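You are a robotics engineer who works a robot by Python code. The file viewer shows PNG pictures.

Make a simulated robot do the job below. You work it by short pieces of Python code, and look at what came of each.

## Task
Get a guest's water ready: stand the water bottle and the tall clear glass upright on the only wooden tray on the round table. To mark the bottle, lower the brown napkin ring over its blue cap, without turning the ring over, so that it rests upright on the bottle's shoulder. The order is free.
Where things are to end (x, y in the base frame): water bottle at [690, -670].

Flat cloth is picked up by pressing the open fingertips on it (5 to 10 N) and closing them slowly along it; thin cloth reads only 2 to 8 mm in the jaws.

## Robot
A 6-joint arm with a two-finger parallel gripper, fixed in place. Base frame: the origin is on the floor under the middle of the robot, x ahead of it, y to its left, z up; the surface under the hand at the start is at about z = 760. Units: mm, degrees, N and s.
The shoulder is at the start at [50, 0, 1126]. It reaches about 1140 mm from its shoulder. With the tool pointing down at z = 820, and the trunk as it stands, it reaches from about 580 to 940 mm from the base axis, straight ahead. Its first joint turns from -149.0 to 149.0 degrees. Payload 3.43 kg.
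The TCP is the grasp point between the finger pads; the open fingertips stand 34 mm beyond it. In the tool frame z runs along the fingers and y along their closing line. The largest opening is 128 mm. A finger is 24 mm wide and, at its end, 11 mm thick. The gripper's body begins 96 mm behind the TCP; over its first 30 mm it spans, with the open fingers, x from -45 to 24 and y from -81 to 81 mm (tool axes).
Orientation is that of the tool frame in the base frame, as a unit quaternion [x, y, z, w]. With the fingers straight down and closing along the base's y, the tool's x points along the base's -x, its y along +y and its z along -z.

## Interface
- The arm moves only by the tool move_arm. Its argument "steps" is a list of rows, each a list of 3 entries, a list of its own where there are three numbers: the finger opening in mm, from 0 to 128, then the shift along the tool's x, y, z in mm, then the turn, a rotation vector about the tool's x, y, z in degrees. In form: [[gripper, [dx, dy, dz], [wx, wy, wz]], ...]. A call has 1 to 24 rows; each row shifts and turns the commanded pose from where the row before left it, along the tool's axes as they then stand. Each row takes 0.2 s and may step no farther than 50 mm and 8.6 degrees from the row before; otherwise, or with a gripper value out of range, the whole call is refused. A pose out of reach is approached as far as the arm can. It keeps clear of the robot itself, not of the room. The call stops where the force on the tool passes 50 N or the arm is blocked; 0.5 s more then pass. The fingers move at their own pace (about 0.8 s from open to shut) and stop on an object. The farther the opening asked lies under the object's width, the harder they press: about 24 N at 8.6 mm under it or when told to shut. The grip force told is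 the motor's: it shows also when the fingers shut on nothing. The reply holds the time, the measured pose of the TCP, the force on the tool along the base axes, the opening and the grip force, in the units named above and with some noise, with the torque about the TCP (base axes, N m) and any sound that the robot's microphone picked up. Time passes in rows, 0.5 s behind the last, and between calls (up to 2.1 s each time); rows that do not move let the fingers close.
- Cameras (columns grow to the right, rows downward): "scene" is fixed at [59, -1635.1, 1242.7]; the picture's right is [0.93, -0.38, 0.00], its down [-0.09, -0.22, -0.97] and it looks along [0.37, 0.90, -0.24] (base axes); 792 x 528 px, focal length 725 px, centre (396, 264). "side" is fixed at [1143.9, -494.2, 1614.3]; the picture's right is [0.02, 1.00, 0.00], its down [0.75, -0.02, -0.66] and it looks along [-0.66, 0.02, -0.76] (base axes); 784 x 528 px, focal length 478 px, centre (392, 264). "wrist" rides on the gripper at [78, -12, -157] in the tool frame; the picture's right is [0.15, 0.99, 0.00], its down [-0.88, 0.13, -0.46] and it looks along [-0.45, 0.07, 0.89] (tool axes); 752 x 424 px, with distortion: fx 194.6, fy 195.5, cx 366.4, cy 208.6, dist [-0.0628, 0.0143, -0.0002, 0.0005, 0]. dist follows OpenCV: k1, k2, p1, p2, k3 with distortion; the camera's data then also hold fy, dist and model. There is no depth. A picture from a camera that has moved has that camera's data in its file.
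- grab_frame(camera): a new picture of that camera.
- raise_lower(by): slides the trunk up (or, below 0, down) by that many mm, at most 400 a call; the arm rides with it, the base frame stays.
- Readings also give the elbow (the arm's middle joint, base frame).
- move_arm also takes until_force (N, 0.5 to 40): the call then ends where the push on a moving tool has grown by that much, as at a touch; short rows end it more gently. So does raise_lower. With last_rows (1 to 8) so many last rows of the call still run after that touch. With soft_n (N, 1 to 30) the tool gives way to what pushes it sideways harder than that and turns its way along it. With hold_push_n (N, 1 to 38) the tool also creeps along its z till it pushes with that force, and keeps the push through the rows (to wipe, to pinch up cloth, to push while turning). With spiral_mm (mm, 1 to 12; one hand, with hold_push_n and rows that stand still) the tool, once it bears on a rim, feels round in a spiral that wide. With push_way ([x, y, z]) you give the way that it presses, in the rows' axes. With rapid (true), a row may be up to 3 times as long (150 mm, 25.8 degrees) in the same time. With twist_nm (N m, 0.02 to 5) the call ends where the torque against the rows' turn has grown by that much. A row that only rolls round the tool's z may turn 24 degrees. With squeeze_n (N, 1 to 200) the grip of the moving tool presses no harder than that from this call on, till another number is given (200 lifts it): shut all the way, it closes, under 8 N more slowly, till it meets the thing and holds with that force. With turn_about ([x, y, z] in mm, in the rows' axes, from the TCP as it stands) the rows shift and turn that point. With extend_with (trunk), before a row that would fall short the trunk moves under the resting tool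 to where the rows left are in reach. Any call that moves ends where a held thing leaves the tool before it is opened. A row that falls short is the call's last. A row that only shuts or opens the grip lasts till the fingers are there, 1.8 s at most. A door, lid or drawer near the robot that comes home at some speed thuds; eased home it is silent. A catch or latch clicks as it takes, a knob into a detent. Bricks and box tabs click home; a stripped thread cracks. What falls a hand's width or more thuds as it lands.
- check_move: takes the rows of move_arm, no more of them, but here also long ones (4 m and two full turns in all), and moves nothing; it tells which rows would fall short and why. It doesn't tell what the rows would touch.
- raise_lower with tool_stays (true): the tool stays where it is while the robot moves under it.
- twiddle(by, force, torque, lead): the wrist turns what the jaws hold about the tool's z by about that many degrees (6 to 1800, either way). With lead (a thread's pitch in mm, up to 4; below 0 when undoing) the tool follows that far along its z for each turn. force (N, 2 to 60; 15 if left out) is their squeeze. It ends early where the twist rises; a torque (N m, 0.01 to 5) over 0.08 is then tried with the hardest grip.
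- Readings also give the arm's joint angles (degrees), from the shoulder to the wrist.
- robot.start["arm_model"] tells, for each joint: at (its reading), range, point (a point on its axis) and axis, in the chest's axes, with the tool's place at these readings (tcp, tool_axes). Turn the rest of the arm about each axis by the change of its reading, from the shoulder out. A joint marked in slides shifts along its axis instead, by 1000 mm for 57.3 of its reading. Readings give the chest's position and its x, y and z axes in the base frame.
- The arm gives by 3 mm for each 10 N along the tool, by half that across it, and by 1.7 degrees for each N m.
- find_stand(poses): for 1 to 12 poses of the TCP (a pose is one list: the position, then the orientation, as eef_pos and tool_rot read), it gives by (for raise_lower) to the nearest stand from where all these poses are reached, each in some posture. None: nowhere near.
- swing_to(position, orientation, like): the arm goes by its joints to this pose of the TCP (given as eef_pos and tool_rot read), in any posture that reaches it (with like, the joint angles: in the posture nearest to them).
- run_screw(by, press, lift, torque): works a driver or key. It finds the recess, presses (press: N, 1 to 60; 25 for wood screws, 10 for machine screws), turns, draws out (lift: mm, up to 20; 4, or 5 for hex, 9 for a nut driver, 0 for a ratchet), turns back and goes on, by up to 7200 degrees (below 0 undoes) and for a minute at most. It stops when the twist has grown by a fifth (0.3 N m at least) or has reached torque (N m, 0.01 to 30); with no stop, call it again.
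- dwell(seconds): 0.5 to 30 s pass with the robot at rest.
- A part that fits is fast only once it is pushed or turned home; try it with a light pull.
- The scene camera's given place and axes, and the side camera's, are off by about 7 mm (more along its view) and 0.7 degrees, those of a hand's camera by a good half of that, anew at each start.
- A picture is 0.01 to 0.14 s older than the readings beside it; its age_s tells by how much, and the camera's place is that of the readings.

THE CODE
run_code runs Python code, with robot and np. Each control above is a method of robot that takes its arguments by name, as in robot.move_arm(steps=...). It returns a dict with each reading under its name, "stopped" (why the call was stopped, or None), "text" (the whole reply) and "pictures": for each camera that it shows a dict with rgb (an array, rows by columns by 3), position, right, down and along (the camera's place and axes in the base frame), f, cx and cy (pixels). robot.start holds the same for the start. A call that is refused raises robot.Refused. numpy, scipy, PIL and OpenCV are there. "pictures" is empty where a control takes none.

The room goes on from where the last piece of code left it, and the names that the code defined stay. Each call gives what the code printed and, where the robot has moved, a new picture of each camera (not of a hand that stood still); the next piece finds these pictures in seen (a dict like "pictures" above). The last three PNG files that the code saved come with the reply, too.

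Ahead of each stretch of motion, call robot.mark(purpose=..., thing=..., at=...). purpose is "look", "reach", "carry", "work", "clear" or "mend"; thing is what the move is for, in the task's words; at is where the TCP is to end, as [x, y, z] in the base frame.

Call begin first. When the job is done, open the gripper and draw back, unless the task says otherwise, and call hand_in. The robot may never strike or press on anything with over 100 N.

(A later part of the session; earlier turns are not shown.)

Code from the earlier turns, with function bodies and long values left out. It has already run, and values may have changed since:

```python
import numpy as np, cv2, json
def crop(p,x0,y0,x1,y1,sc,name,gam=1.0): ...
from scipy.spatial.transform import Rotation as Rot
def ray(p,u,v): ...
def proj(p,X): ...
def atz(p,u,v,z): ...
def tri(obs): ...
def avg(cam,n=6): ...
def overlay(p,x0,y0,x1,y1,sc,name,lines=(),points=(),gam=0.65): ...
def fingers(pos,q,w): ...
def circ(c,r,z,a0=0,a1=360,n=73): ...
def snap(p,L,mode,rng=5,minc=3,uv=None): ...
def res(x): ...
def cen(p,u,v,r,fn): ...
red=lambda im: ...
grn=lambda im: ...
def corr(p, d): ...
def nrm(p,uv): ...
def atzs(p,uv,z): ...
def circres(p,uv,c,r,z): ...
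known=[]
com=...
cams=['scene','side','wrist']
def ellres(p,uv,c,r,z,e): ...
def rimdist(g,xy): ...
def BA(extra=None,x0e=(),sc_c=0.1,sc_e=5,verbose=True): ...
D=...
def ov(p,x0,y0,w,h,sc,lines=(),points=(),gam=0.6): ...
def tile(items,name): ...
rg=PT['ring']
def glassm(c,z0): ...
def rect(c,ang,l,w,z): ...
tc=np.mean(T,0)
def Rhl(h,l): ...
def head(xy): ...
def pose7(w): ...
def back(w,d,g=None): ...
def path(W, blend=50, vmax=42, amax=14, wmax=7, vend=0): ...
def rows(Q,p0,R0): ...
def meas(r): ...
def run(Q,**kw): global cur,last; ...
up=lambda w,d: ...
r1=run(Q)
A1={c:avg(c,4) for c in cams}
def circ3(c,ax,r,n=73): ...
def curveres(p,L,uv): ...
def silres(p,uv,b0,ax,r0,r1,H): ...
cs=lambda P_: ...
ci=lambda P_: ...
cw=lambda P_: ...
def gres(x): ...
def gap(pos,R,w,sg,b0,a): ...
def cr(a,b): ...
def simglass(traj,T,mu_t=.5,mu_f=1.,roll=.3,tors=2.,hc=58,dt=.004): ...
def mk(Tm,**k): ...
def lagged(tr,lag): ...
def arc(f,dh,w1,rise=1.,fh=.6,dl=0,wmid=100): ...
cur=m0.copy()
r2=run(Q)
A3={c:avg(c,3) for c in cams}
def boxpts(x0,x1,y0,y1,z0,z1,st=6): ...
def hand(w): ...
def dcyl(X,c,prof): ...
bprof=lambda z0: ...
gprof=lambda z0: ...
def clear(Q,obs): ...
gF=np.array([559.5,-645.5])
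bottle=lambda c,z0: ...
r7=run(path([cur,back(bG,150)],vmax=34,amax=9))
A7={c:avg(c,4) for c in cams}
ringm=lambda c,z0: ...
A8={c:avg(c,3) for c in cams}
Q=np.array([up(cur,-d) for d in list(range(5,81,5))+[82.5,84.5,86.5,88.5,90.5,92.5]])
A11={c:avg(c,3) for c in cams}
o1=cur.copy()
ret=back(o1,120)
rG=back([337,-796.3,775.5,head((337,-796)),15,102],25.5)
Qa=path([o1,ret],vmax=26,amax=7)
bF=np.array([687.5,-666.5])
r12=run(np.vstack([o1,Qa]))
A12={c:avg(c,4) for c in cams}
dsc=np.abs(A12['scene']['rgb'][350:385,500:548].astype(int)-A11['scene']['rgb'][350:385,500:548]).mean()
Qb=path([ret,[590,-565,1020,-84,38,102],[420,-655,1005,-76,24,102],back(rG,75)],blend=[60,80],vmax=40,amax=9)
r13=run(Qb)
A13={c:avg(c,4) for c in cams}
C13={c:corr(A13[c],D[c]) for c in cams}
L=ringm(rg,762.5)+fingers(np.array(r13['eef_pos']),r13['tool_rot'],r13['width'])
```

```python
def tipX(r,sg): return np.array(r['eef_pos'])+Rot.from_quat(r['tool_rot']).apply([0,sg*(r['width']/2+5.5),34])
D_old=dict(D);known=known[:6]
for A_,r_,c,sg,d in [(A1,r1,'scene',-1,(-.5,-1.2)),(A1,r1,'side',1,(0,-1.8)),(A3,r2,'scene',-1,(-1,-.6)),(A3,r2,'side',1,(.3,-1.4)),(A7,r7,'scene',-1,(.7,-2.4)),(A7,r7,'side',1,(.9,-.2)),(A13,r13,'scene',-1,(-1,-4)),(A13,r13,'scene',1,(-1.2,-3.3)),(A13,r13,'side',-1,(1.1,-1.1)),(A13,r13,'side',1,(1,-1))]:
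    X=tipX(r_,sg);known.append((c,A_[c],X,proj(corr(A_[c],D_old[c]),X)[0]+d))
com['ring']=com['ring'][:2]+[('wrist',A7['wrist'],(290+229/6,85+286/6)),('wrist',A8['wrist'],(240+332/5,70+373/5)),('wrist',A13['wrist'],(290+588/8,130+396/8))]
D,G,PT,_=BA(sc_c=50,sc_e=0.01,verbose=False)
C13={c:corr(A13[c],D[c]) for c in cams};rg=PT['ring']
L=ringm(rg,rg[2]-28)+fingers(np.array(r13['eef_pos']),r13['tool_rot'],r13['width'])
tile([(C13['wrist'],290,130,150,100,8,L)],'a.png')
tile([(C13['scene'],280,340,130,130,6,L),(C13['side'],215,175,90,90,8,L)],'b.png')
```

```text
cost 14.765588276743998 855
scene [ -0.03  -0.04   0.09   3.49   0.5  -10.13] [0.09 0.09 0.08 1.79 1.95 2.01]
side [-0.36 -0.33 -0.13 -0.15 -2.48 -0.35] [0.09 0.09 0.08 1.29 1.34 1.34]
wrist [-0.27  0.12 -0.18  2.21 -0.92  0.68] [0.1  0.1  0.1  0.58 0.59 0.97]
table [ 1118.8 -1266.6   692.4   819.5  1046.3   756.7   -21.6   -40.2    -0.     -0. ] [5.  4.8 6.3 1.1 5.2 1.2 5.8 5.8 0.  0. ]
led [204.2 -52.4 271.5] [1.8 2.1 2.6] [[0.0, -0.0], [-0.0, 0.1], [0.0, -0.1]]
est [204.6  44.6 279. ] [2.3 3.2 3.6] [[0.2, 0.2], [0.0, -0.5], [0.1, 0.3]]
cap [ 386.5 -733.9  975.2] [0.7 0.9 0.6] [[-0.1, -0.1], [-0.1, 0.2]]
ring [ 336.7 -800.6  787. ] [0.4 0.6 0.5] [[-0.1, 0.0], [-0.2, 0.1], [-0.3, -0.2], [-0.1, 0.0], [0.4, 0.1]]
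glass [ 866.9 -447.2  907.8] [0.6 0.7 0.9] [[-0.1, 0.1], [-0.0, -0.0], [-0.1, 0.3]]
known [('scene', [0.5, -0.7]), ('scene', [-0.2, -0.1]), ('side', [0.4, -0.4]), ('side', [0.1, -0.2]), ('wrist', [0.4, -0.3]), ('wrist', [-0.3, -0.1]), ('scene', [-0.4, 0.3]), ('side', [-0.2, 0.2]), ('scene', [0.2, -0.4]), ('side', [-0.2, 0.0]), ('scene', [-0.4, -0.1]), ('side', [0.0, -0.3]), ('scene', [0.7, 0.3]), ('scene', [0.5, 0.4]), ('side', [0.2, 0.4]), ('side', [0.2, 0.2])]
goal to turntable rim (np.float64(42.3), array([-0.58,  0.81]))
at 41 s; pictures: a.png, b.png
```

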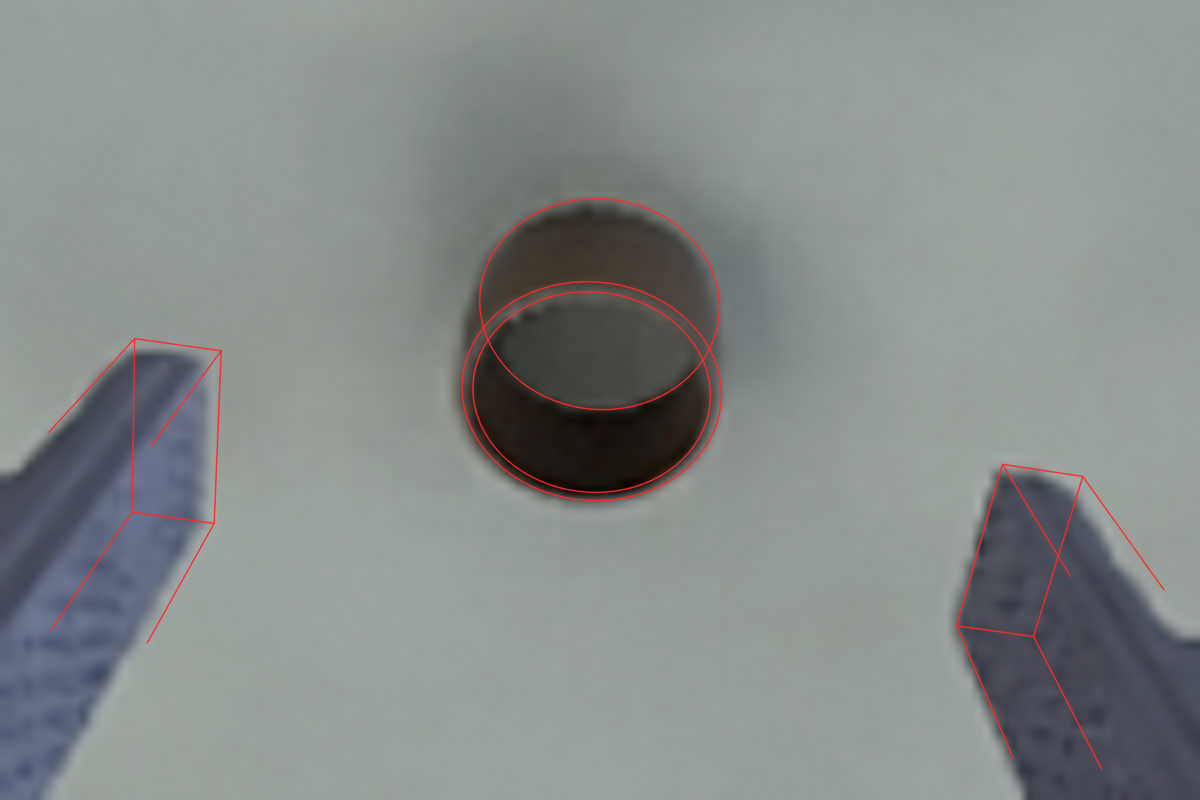

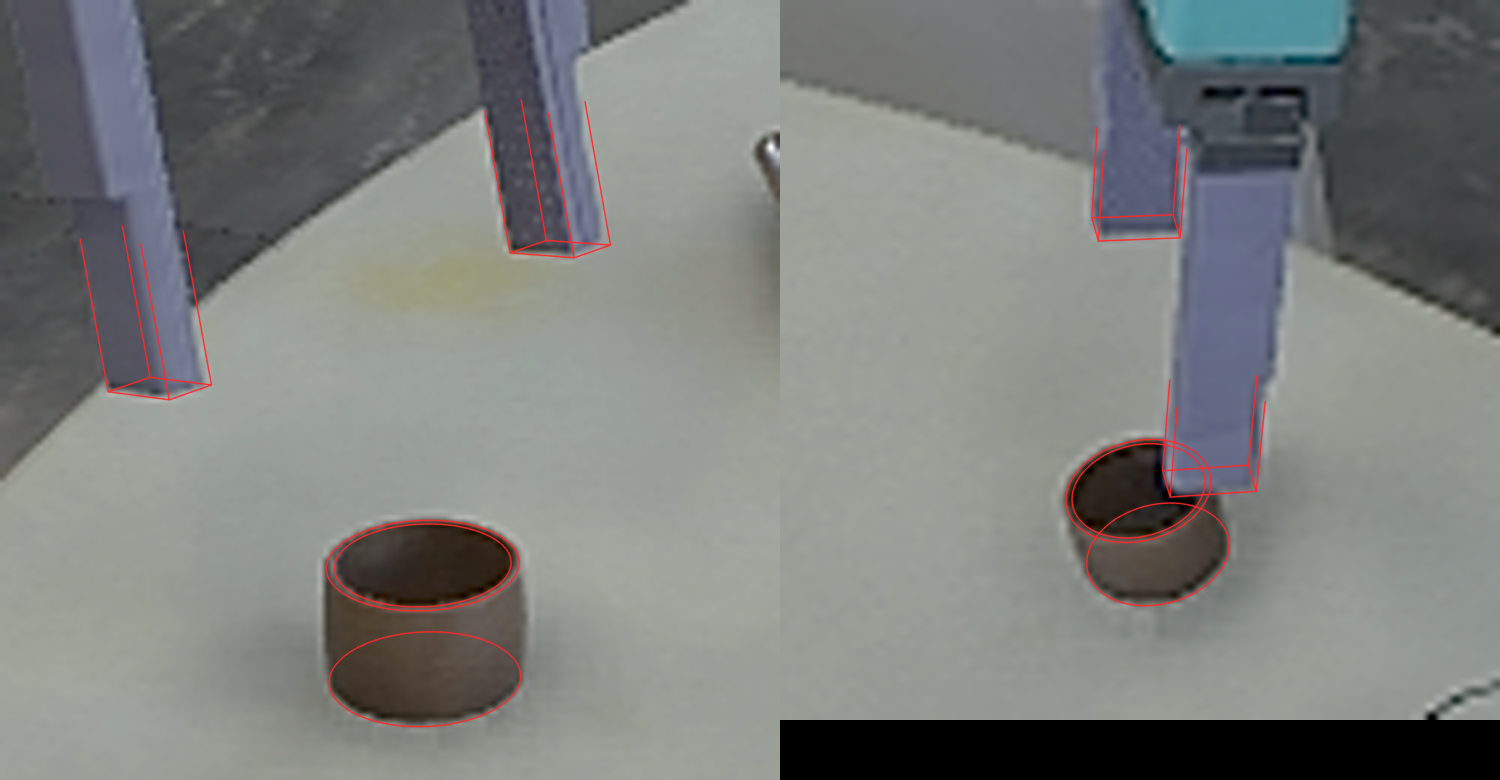

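```python
rG=back([336.7,-800.6,773.5,cur[3],15,102],26.5);print(rG)
robot.mark(purpose='reach',thing='brown napkin ring',at=rG[:3].round(1).tolist())
r14=run(path([cur,rG],vmax=18,amax=4))
A14={c:avg(c,3) for c in cams};C14={c:corr(A14[c],D[c]) for c in cams}
ringm=lambda c,z0:[circ(c,21.3,z0),circ(c,21.3,z0+27),circ(c,19.7,z0+27)]
L=ringm(rg,760)+fingers(np.array(r14['eef_pos']),r14['tool_rot'],r14['width'])
tile([(C14['wrist'],290,140,150,100,8,L)],'a.png')
tile([(C14['scene'],290,380,120,100,6,L),(C14['side'],215,185,90,90,8,L)],'b.png')
```

```text
[ 334.37366615 -794.1478685   799.0970344   -70.1730912    15.          102.        ]
t: 42.9
eef_pos: [334.0, -793.8, 797.5]
tool_rot: [0.571, 0.81, -0.076, 0.106]
force: [0.9, -0.4, 0.5]
ft_torque: [0.02, 0.0, 0.01]
width: 101.9
grip_force: 0.0
joint angles: [70.3, 83.4, 0.0, 15.2, -0.2, -68.3, 0.1]
elbow: [280.5, -640.8, 1049.1]
joints allow a turn about the tool's z of: [170.0, -170.0]
trunk travel left (down, up): [-601.0, 109.0]
chest position: [-0.7, 1.1, 1125.1]
chest axes: [[1.0, 0.0, 0.0002], [0.0, 1.0, 0.0], [-0.0002, 0.0, 1.0]]
aim [ 334.4 -794.1  799.1  -70.2   15.   102. ] measured [ 334.  -793.8  797.5  -70.4   15.   101.9] roll -0.12 stopped None
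at 43 s; pictures: scene, wrist, side, a.png, b.png
```

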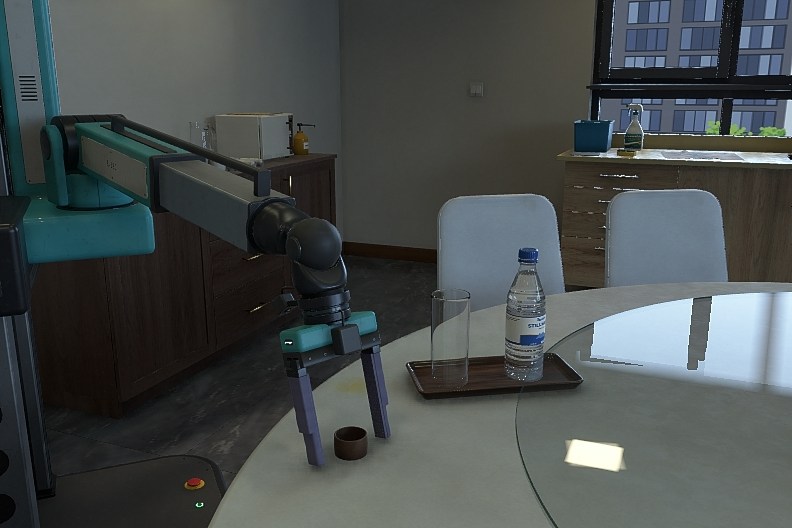

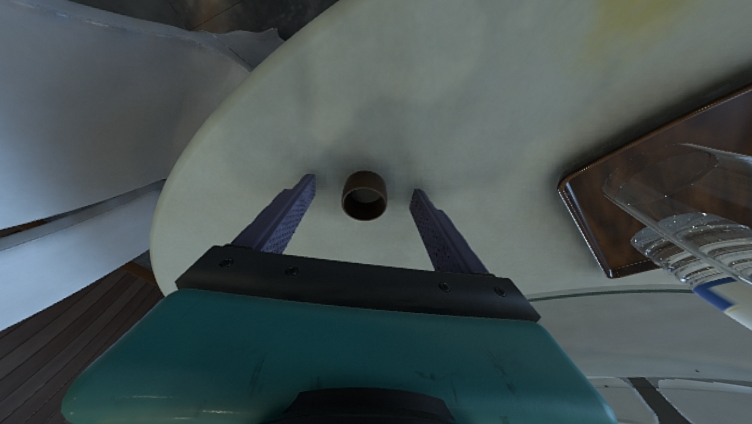

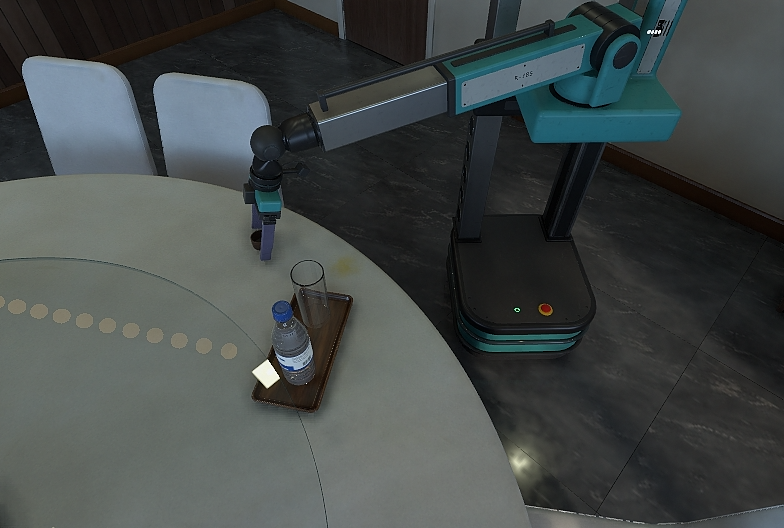

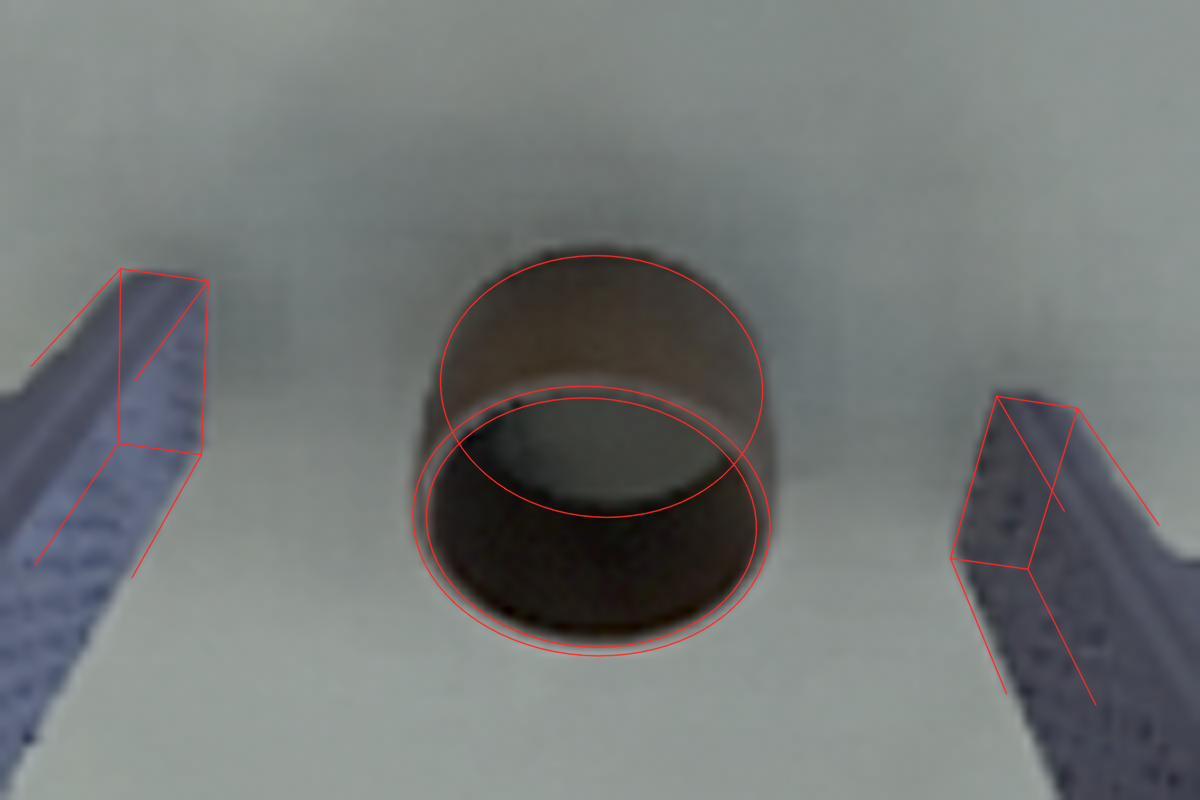

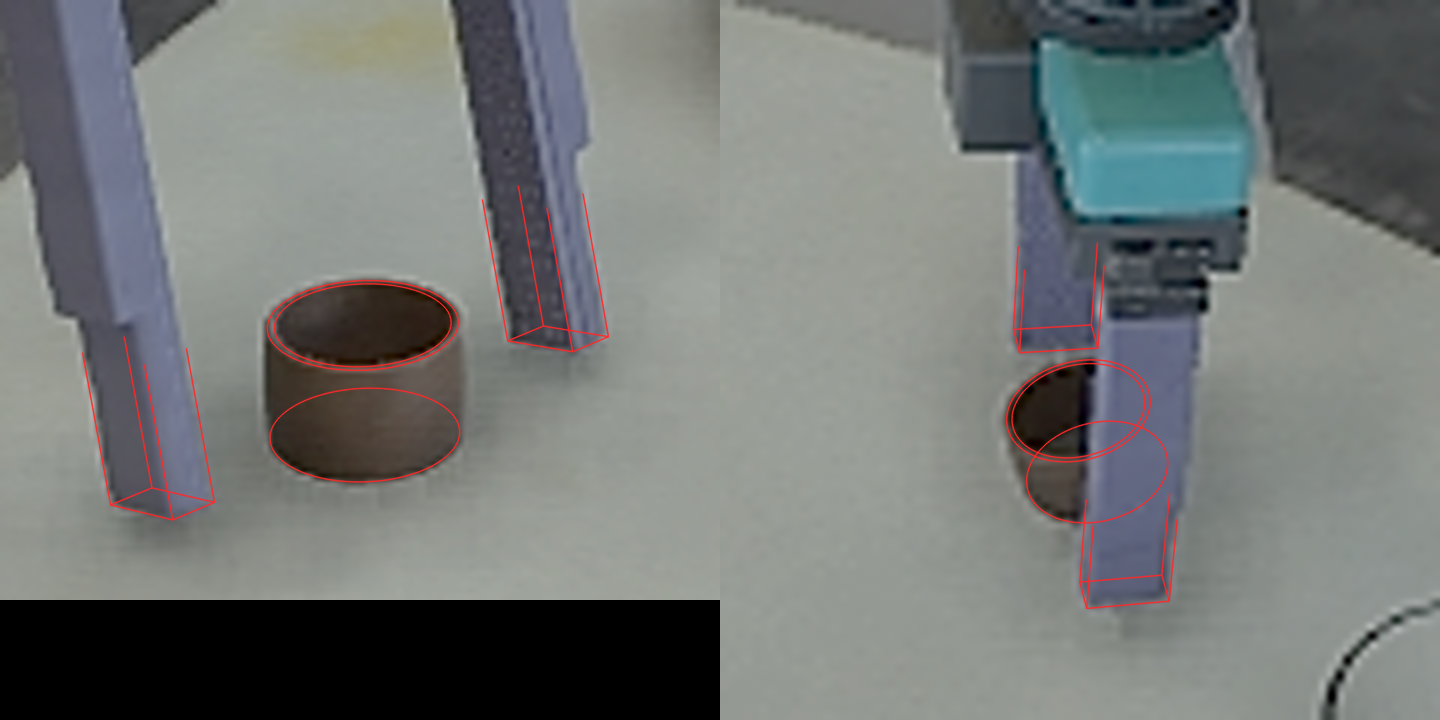

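```python
cl_=cur.copy();cl_[5]=0
r15=run(np.array([cl_]),squeeze_n=14)
A15={c:avg(c,4) for c in cams};C15={c:corr(A15[c],D[c]) for c in cams}
capm=lambda c:[circ(c,15.3,c[2]),circ(c,15.6,c[2]-17)]
L=capm([687.8,-668,981.3])
tile([(C15['scene'],508,238,40,40,12,L),(C15['side'],262,290,40,40,12,L),(corr(A12['wrist'],D['wrist']),325,195,60,60,8,L)],'a.png')
tile([(C15['wrist'],290,140,150,100,8,ringm(rg,760))],'b.png')
```

```text
t: 45.5
eef_pos: [334.4, -793.5, 798.2]
tool_rot: [0.572, 0.81, -0.076, 0.107]
force: [0.2, -0.1, 0.5]
mean force: [0.05, 0.24, 0.07]
ft_torque: [-0.04, 0.0, 0.03]
width: 45.2
grip_force: 14.4
joint angles: [70.3, 83.4, 0.0, 15.2, -0.2, -68.4, 0.1]
elbow: [281.5, -637.8, 1048.9]
joints allow a turn about the tool's z of: [170.0, -170.0]
trunk travel left (down, up): [-601.0, 109.0]
chest position: [-0.7, 1.0, 1125.1]
chest axes: [[1.0, 0.0, 0.0002], [0.0, 1.0, 0.0001], [-0.0002, -0.0001, 1.0]]
aim [ 334.4 -794.1  799.1  -70.2   15.     0. ] measured [ 334.4 -793.5  798.2  -70.5   15.1   45.2] roll -0.04 stopped None
at 46 s; pictures: scene, wrist, side, a.png, b.png
```

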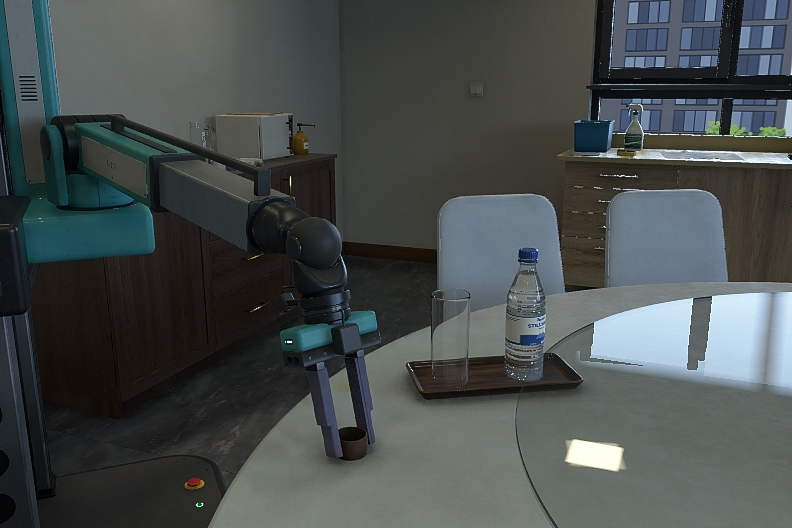

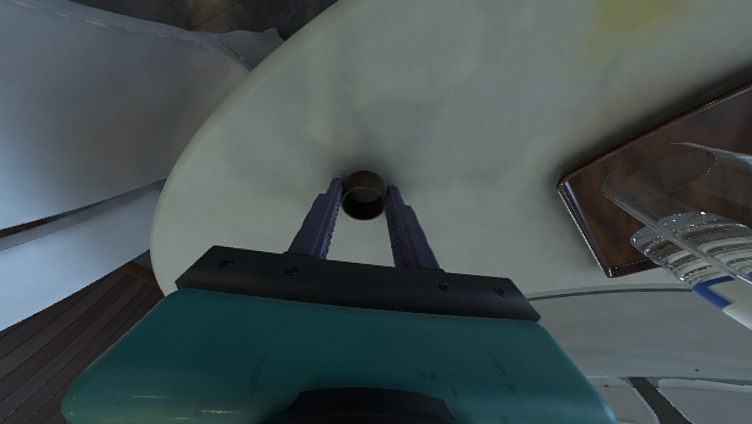

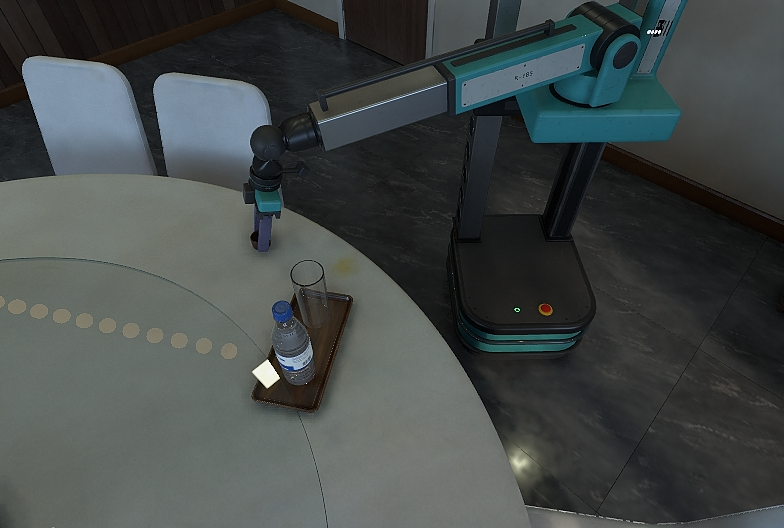

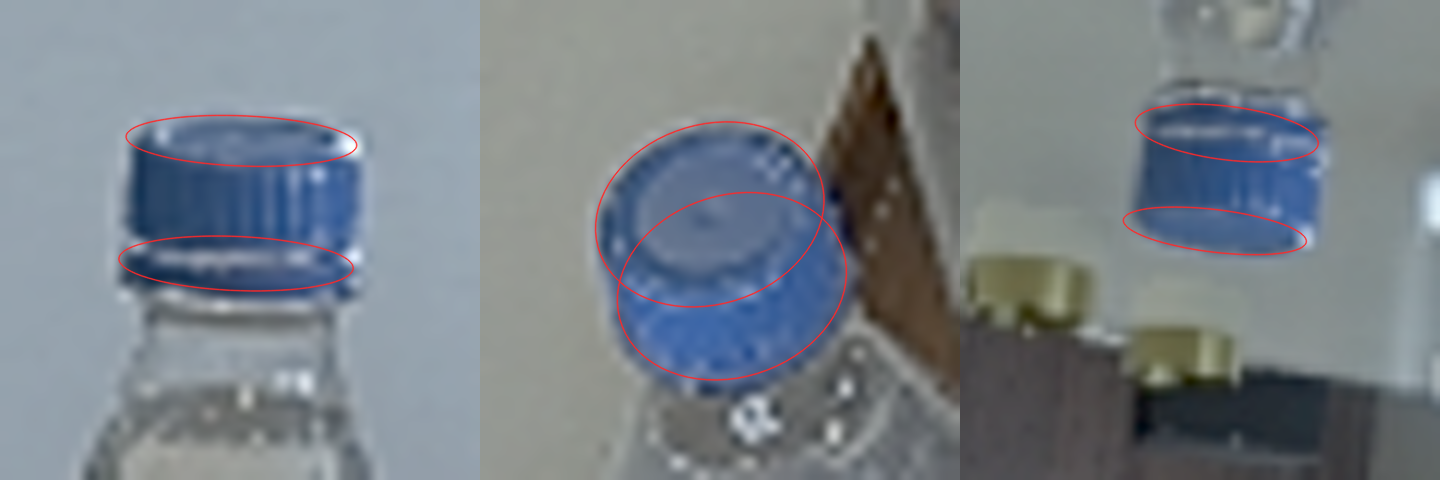

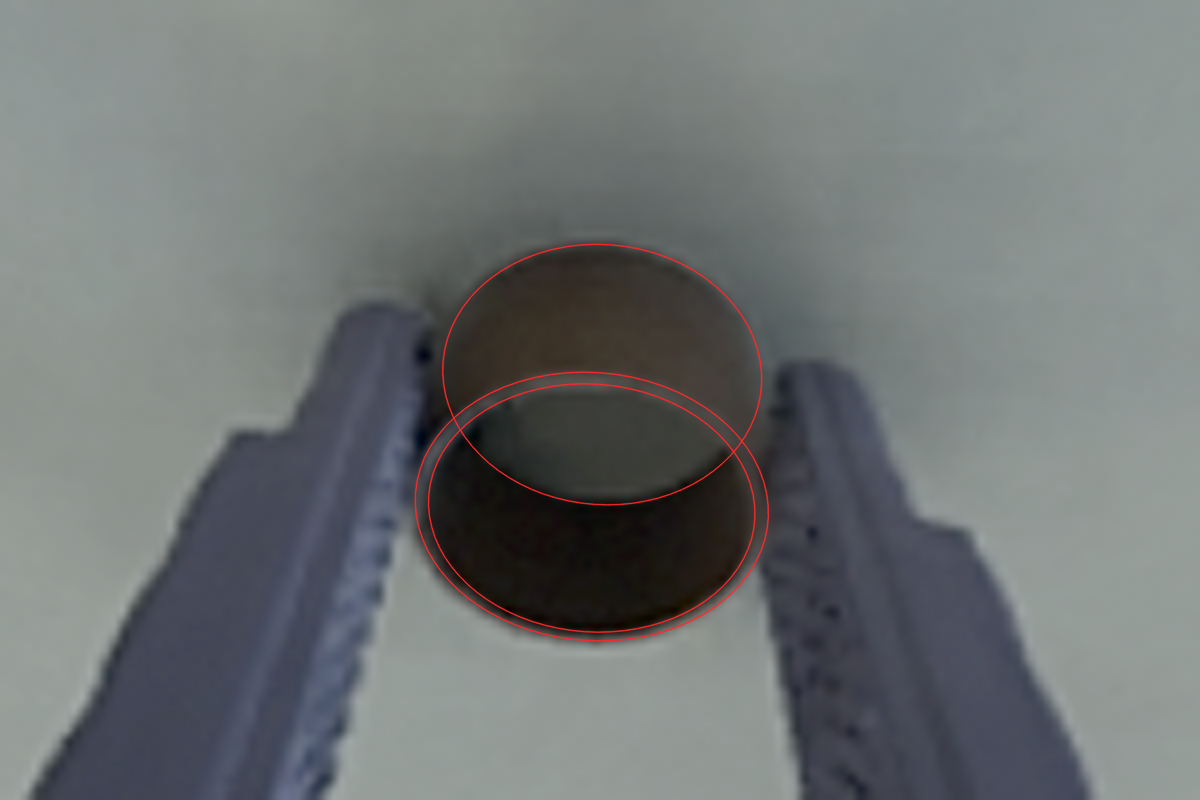

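```python
cap=np.array([688.5,-668.3,980.5]);hd=head(cap);rh=np.array([np.cos(np.radians(hd)),np.sin(np.radians(hd))]);lh=np.array([-rh[1],rh[0]])
rH=np.array([*(cap[:2]-7.3*rh),cap[2]+38.2+14,hd,15,0])
Qr=path([cur,up(cur,110),[555,-735,1075,-55,15,0],up(rH,42),rH],blend=[80,80,35],vmax=38,amax=7);print(len(Qr))
mn=[]
for q in Qr:
    R_=Rhl(q[3],q[4]);c_=q[:3]+26*R_[:,2]
    X=np.vstack([q[:3]+hand(45)@R_.T,circ(c_,22,c_[2]-13.5)])
    mn.append([dcyl(X,gF,gprof(766)),dcyl(X,cap,bprof(766)),dcyl(X,G,[(814,G[2]),(825,G[2])])])
print(np.c_[Qr[:,:3],mn].round(0))
ck=robot.check_move(steps=rows(Qr,cur[:3],Rhl(cur[3],cur[4])))['text'];print(ck)
assert 'every row is in reach' in ck and np.min(mn[:-3])>30
robot.mark(purpose='carry',thing='brown napkin ring',at=[round(rH[0],1),round(rH[1],1),977.])
r16=run(Qr)
A16={c:avg(c,5) for c in cams};C16={c:corr(A16[c],D[c]) for c in cams}
m16,_=meas(r16)
L=capm(cap)+ringm(m16[:2]+7.3*rh,m16[2]-38.2)
tile([(C16['scene'],500,205,60,70,11,L),(C16['side'],248,270,60,60,12,L)],'a.png')
tile([(C16['wrist'],320,135,90,95,8,L),(C16['wrist'],320,135,90,95,8)],'b.png')
tile([(C16['scene'],500,205,60,70,11),(C16['side'],248,270,60,60,12)],'c.png')
```

```text
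20
[[ 334. -794.  803.  150.  262.  190.]
 [ 334. -794.  814.  150.  263.  189.]
 [ 334. -794.  832.  150.  264.  187.]
 [ 336. -794.  856.  151.  266.  185.]
 [ 344. -792.  886.  153.  267.  183.]
 [ 361. -787.  919.  155.  254.  180.]
 [ 385. -781.  947.  152.  235.  178.]
 [ 414. -773.  969.  130.  215.  175.]
 [ 444. -765.  991.  111.  199.  176.]
 [ 473. -757. 1013.  101.  182.  181.]
 [ 502. -749. 1035.  103.  153.  191.]
 [ 533. -739. 1054.  112.  126.  202.]
 [ 566. -726. 1067.  120.  100.  210.]
 [ 599. -710. 1074.  125.   76.  214.]
 [ 632. -692. 1075.  129.   59.  214.]
 [ 659. -677. 1074.  135.   55.  212.]
 [ 678. -666. 1064.  133.   44.  202.]
 [ 683. -663. 1048.  123.   28.  185.]
 [ 683. -663. 1037.  115.   18.  175.]
 [ 683. -663. 1033.  112.   14.  171.]]
every row is in reach
t: 50.0
eef_pos: [683.8, -663.8, 1033.4]
tool_rot: [0.391, 0.911, -0.052, 0.122]
force: [0.2, 0.7, 0.3]
ft_torque: [0.01, 0.0, -0.02]
width: 45.2
grip_force: 14.7
joint angles: [46.3, 99.6, 0.0, 19.9, 0.1, -84.5, 0.3]
elbow: [572.1, -546.2, 1253.3]
joints allow a turn about the tool's z of: [170.0, -170.0]
trunk travel left (down, up): [-601.0, 109.0]
chest position: [-0.5, 1.1, 1125.1]
chest axes: [[1.0, 0.0, 0.0], [0.0, 1.0, 0.0], [0.0, 0.0, 1.0]]
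aim [ 683.5 -663.  1032.7  -46.3   15.     0. ] measured [ 683.8 -663.8 1033.4  -46.5   15.2   45.2] roll 0.04 stopped None
at 50 s; pictures: scene, wrist, side, a.png, b.png, c.png
```

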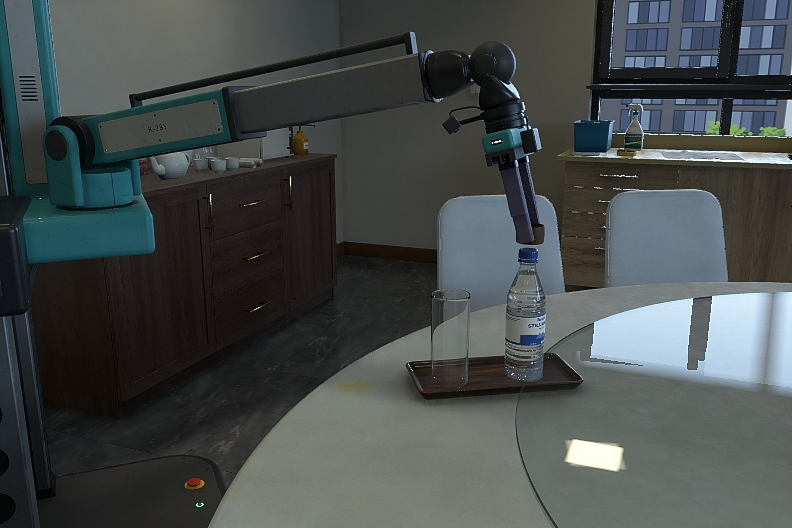

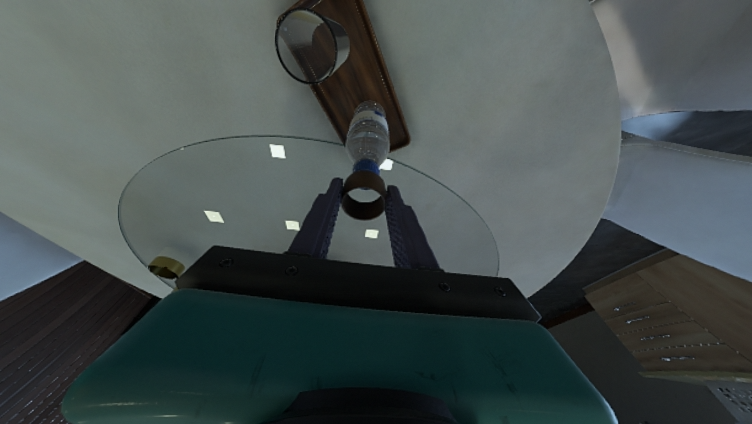

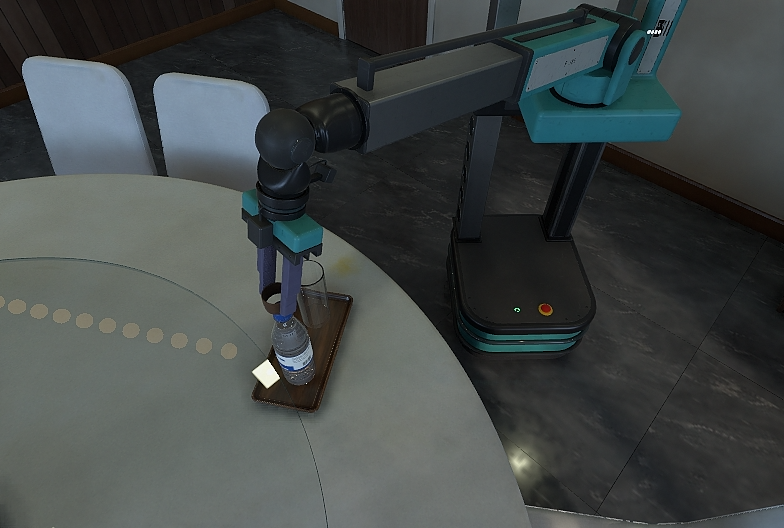

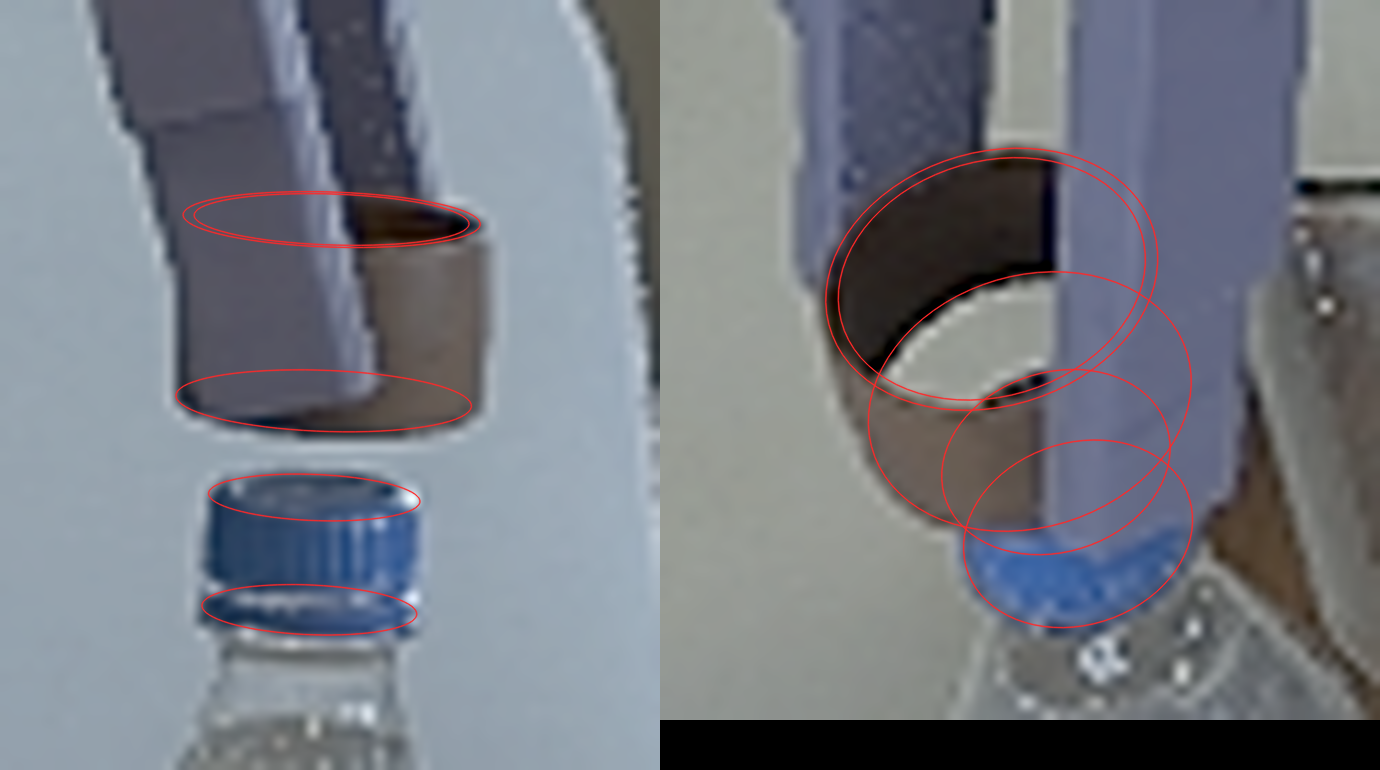

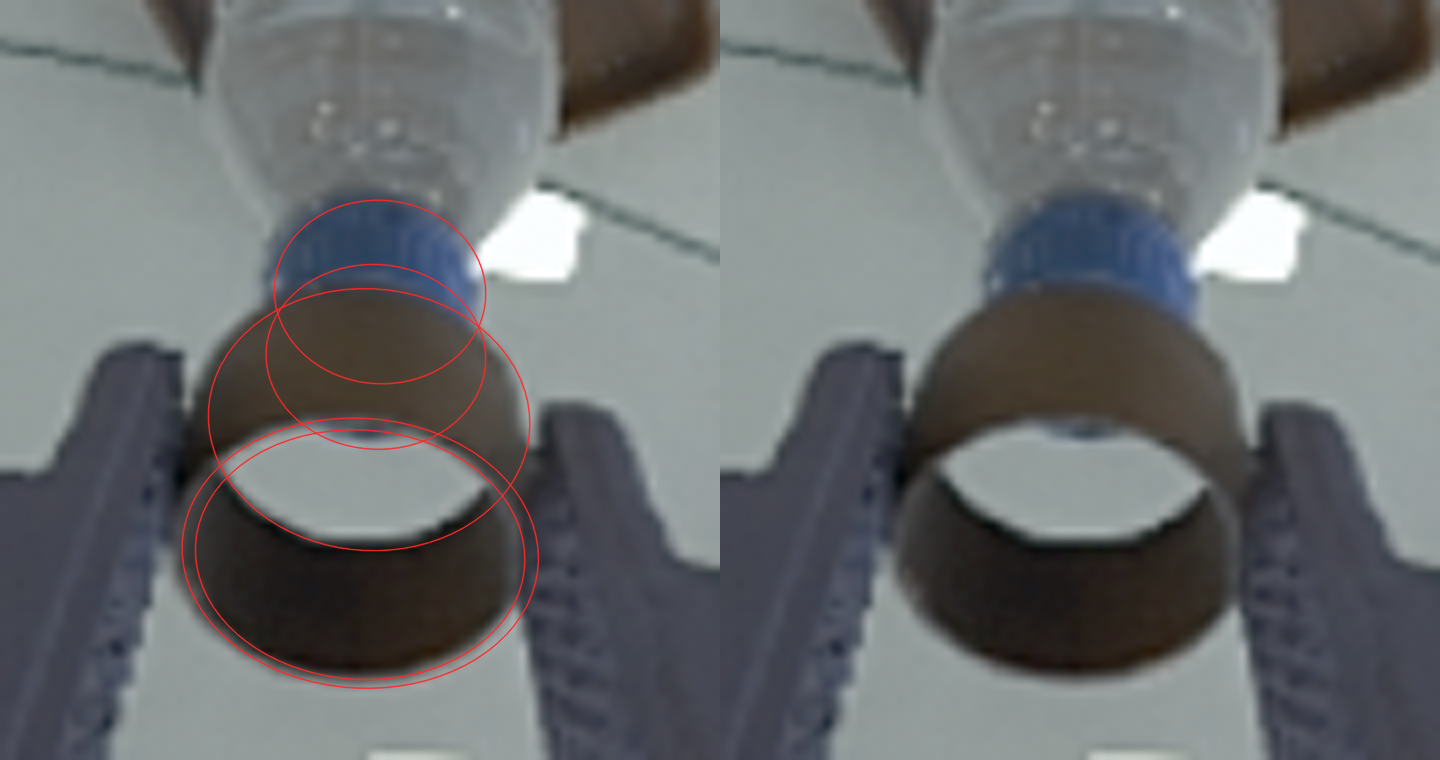

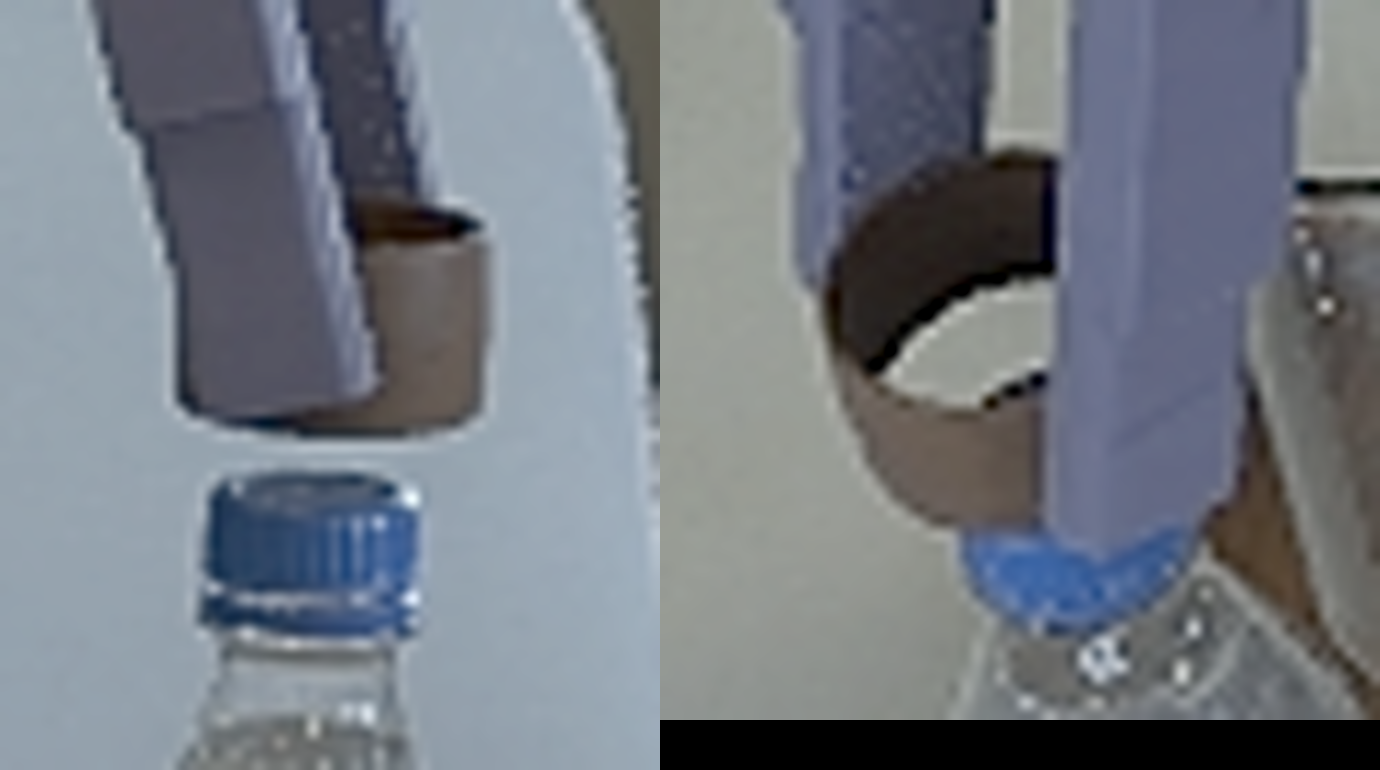

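```python
ds=[4,8,12,16,20,25,30,35,40,45,49,52,54,56,58,60,62,64,66]
Q=np.array([up(cur,-d) for d in ds]);Q[:,:2]-=np.minimum(np.array(ds)/8,1)[:,None]*1.4*rh
r17=run(Q,until_force=2.0)
A17={c:avg(c,4) for c in cams};C17={c:corr(A17[c],D[c]) for c in cams}
L=capm(cap)
tile([(C17['scene'],498,230,60,70,11,L),(C17['side'],252,285,60,60,12,L)],'a.png')
tile([(C17['wrist'],310,125,110,110,8)],'b.png')
```

```text
t: 54.0
eef_pos: [683.0, -662.3, 975.2]
tool_rot: [0.391, 0.911, -0.052, 0.123]
force: [0.3, -0.9, 0.5]
ft_torque: [-0.02, -0.01, 0.01]
width: 45.2
grip_force: 13.7
joint angles: [46.3, 95.8, 0.0, 19.3, 0.0, -80.6, 0.3]
elbow: [570.1, -542.7, 1201.4]
joints allow a turn about the tool's z of: [170.0, -170.0]
trunk travel left (down, up): [-601.0, 109.0]
chest position: [-0.6, 1.1, 1125.0]
chest axes: [[1.0, 0.0, 0.0001], [0.0, 1.0, 0.0], [-0.0001, 0.0, 1.0]]
stopped in row 18: the force on the tool changed by as much as was asked; the commanded pose now lies on the row's line, as far along as the tool got
aim [ 682.5 -662.   966.7  -46.3   15.     0. ] measured [ 683.  -662.3  975.2  -46.4   15.3   45.2] roll 0.08 stopped stopped in row 18: the force on the tool changed by as much as was asked; the commanded pose now lies on the row's line, as far along as the tool got
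at 54 s; pictures: scene, wrist, side, a.png, b.png
```

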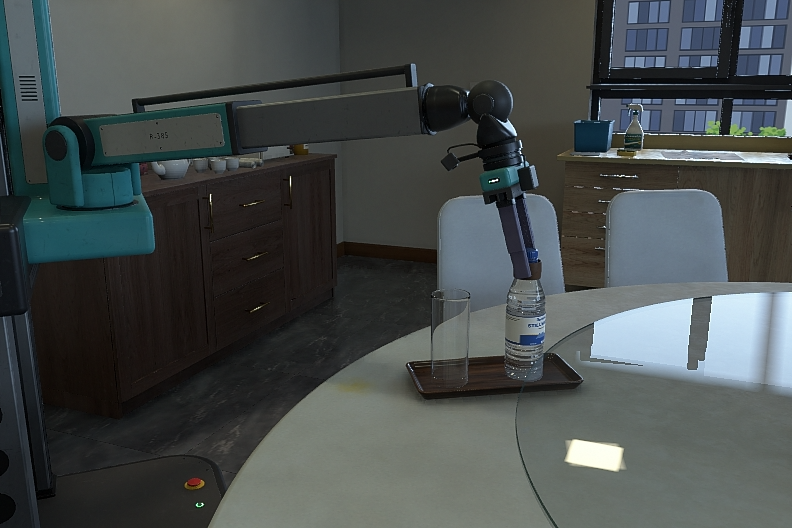

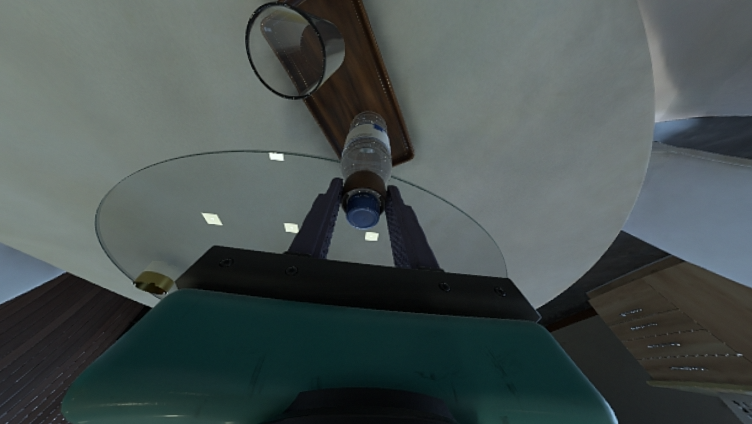

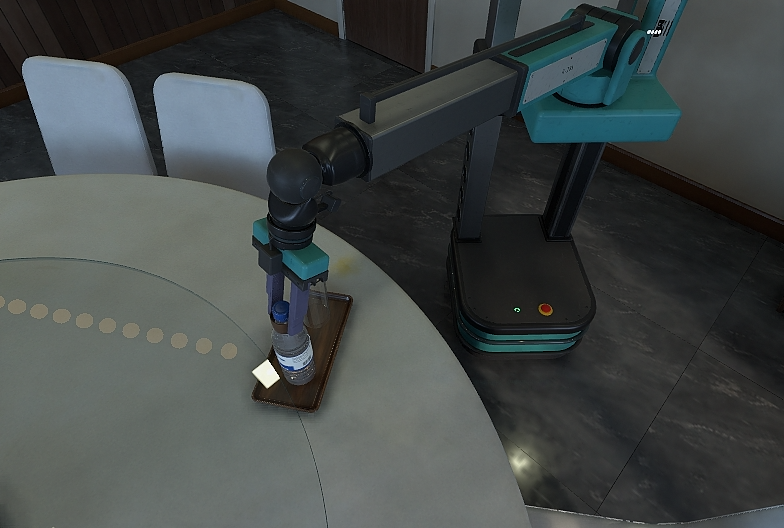

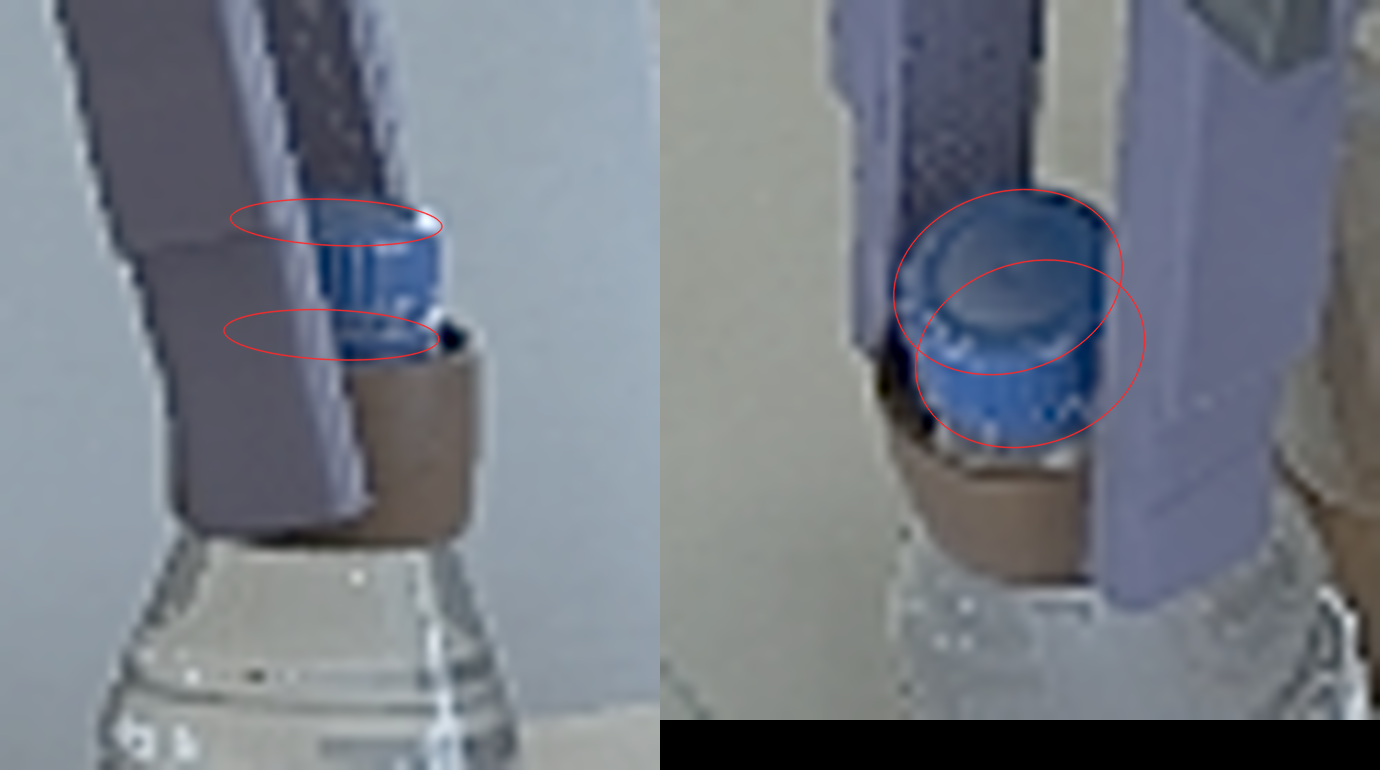

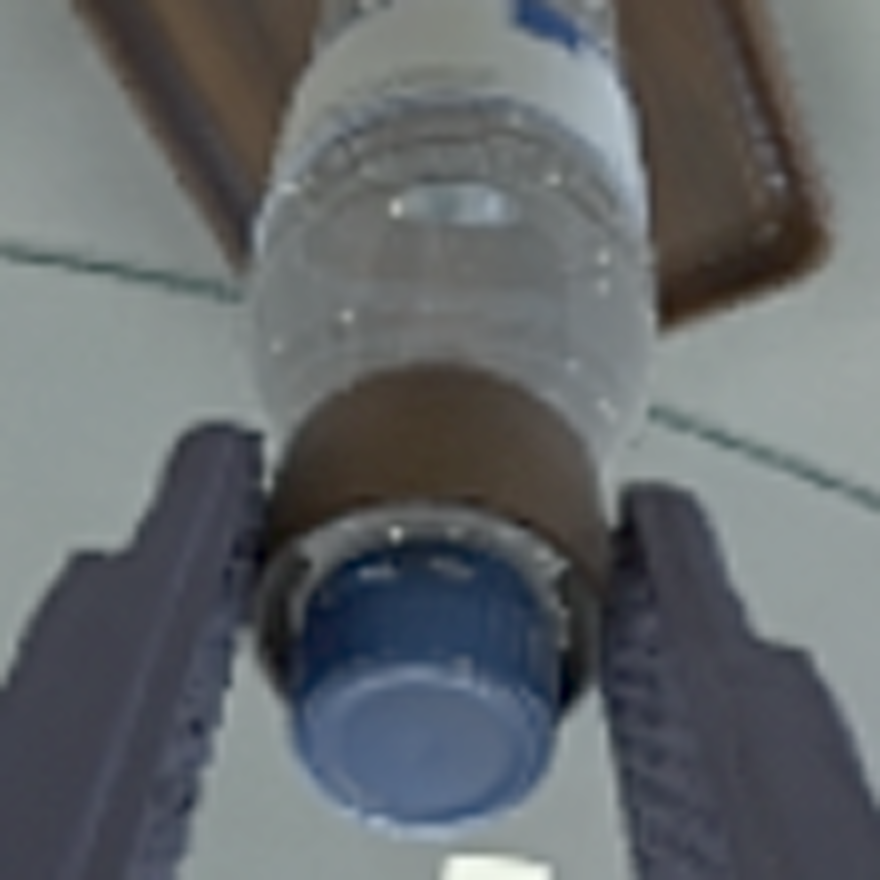

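```python
o1=cur.copy();o1[5]=110;ret=back(o1,150)
ck=robot.check_move(steps=rows([ret],cur[:3],Rhl(cur[3],cur[4])))['text'];print(ck);assert 'every row is in reach' in ck
robot.mark(purpose='clear',thing='brown napkin ring',at=ret[:3].round(1).tolist())
r18=run(np.vstack([o1,path([o1,ret],vmax=32,amax=8)]))
A18={c:avg(c,4) for c in cams};C18={c:corr(A18[c],D[c]) for c in cams}
print('cap',tri([(C18['scene'],528.5,250.2),(C18['side'],281.2,308.5)]))
L=capm(cap)+ringm(cap,936.5)+[circ(gF,31.2,913),circ(gF,28.3,766),rect(tc[:2]+[0,-2],-12.4,271,131,777)]
tile([(C18['scene'],395,235,200,175,4),(C18['side'],240,250,125,175,4)],'a.png')
tile([(C18['scene'],395,235,200,175,4,L),(C18['side'],240,250,125,175,4,L)],'b.png')
tile([(C18['scene'],498,235,60,60,11),(C18['side'],255,290,60,60,11)],'c.png')
```

```text
every row is in reach
t: 57.1
eef_pos: [656.0, -633.4, 1119.8]
tool_rot: [0.392, 0.91, -0.052, 0.122]
force: [-0.8, 0.1, 0.7]
ft_torque: [0.01, 0.02, -0.01]
width: 109.6
grip_force: 0.1
joint angles: [46.3, 105.9, 0.0, 18.6, 0.0, -90.6, 0.3]
elbow: [544.7, -519.2, 1329.5]
joints allow a turn about the tool's z of: [170.0, -170.0]
trunk travel left (down, up): [-601.0, 109.0]
chest position: [-0.6, 1.1, 1125.1]
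chest axes: [[1.0, 0.0, 0.0001], [0.0, 1.0, 0.0], [-0.0001, 0.0, 1.0]]
aim [ 656.2 -634.2 1120.1  -46.3   15.   110. ] measured [ 656.  -633.4 1119.8  -46.6   15.2  109.6] roll 0.06 stopped None
cap (array([ 688.6, -668. ,  980.4]), [np.float64(0.0), np.float64(0.0)])
at 57 s; pictures: scene, wrist, side, a.png, b.png, c.png
```

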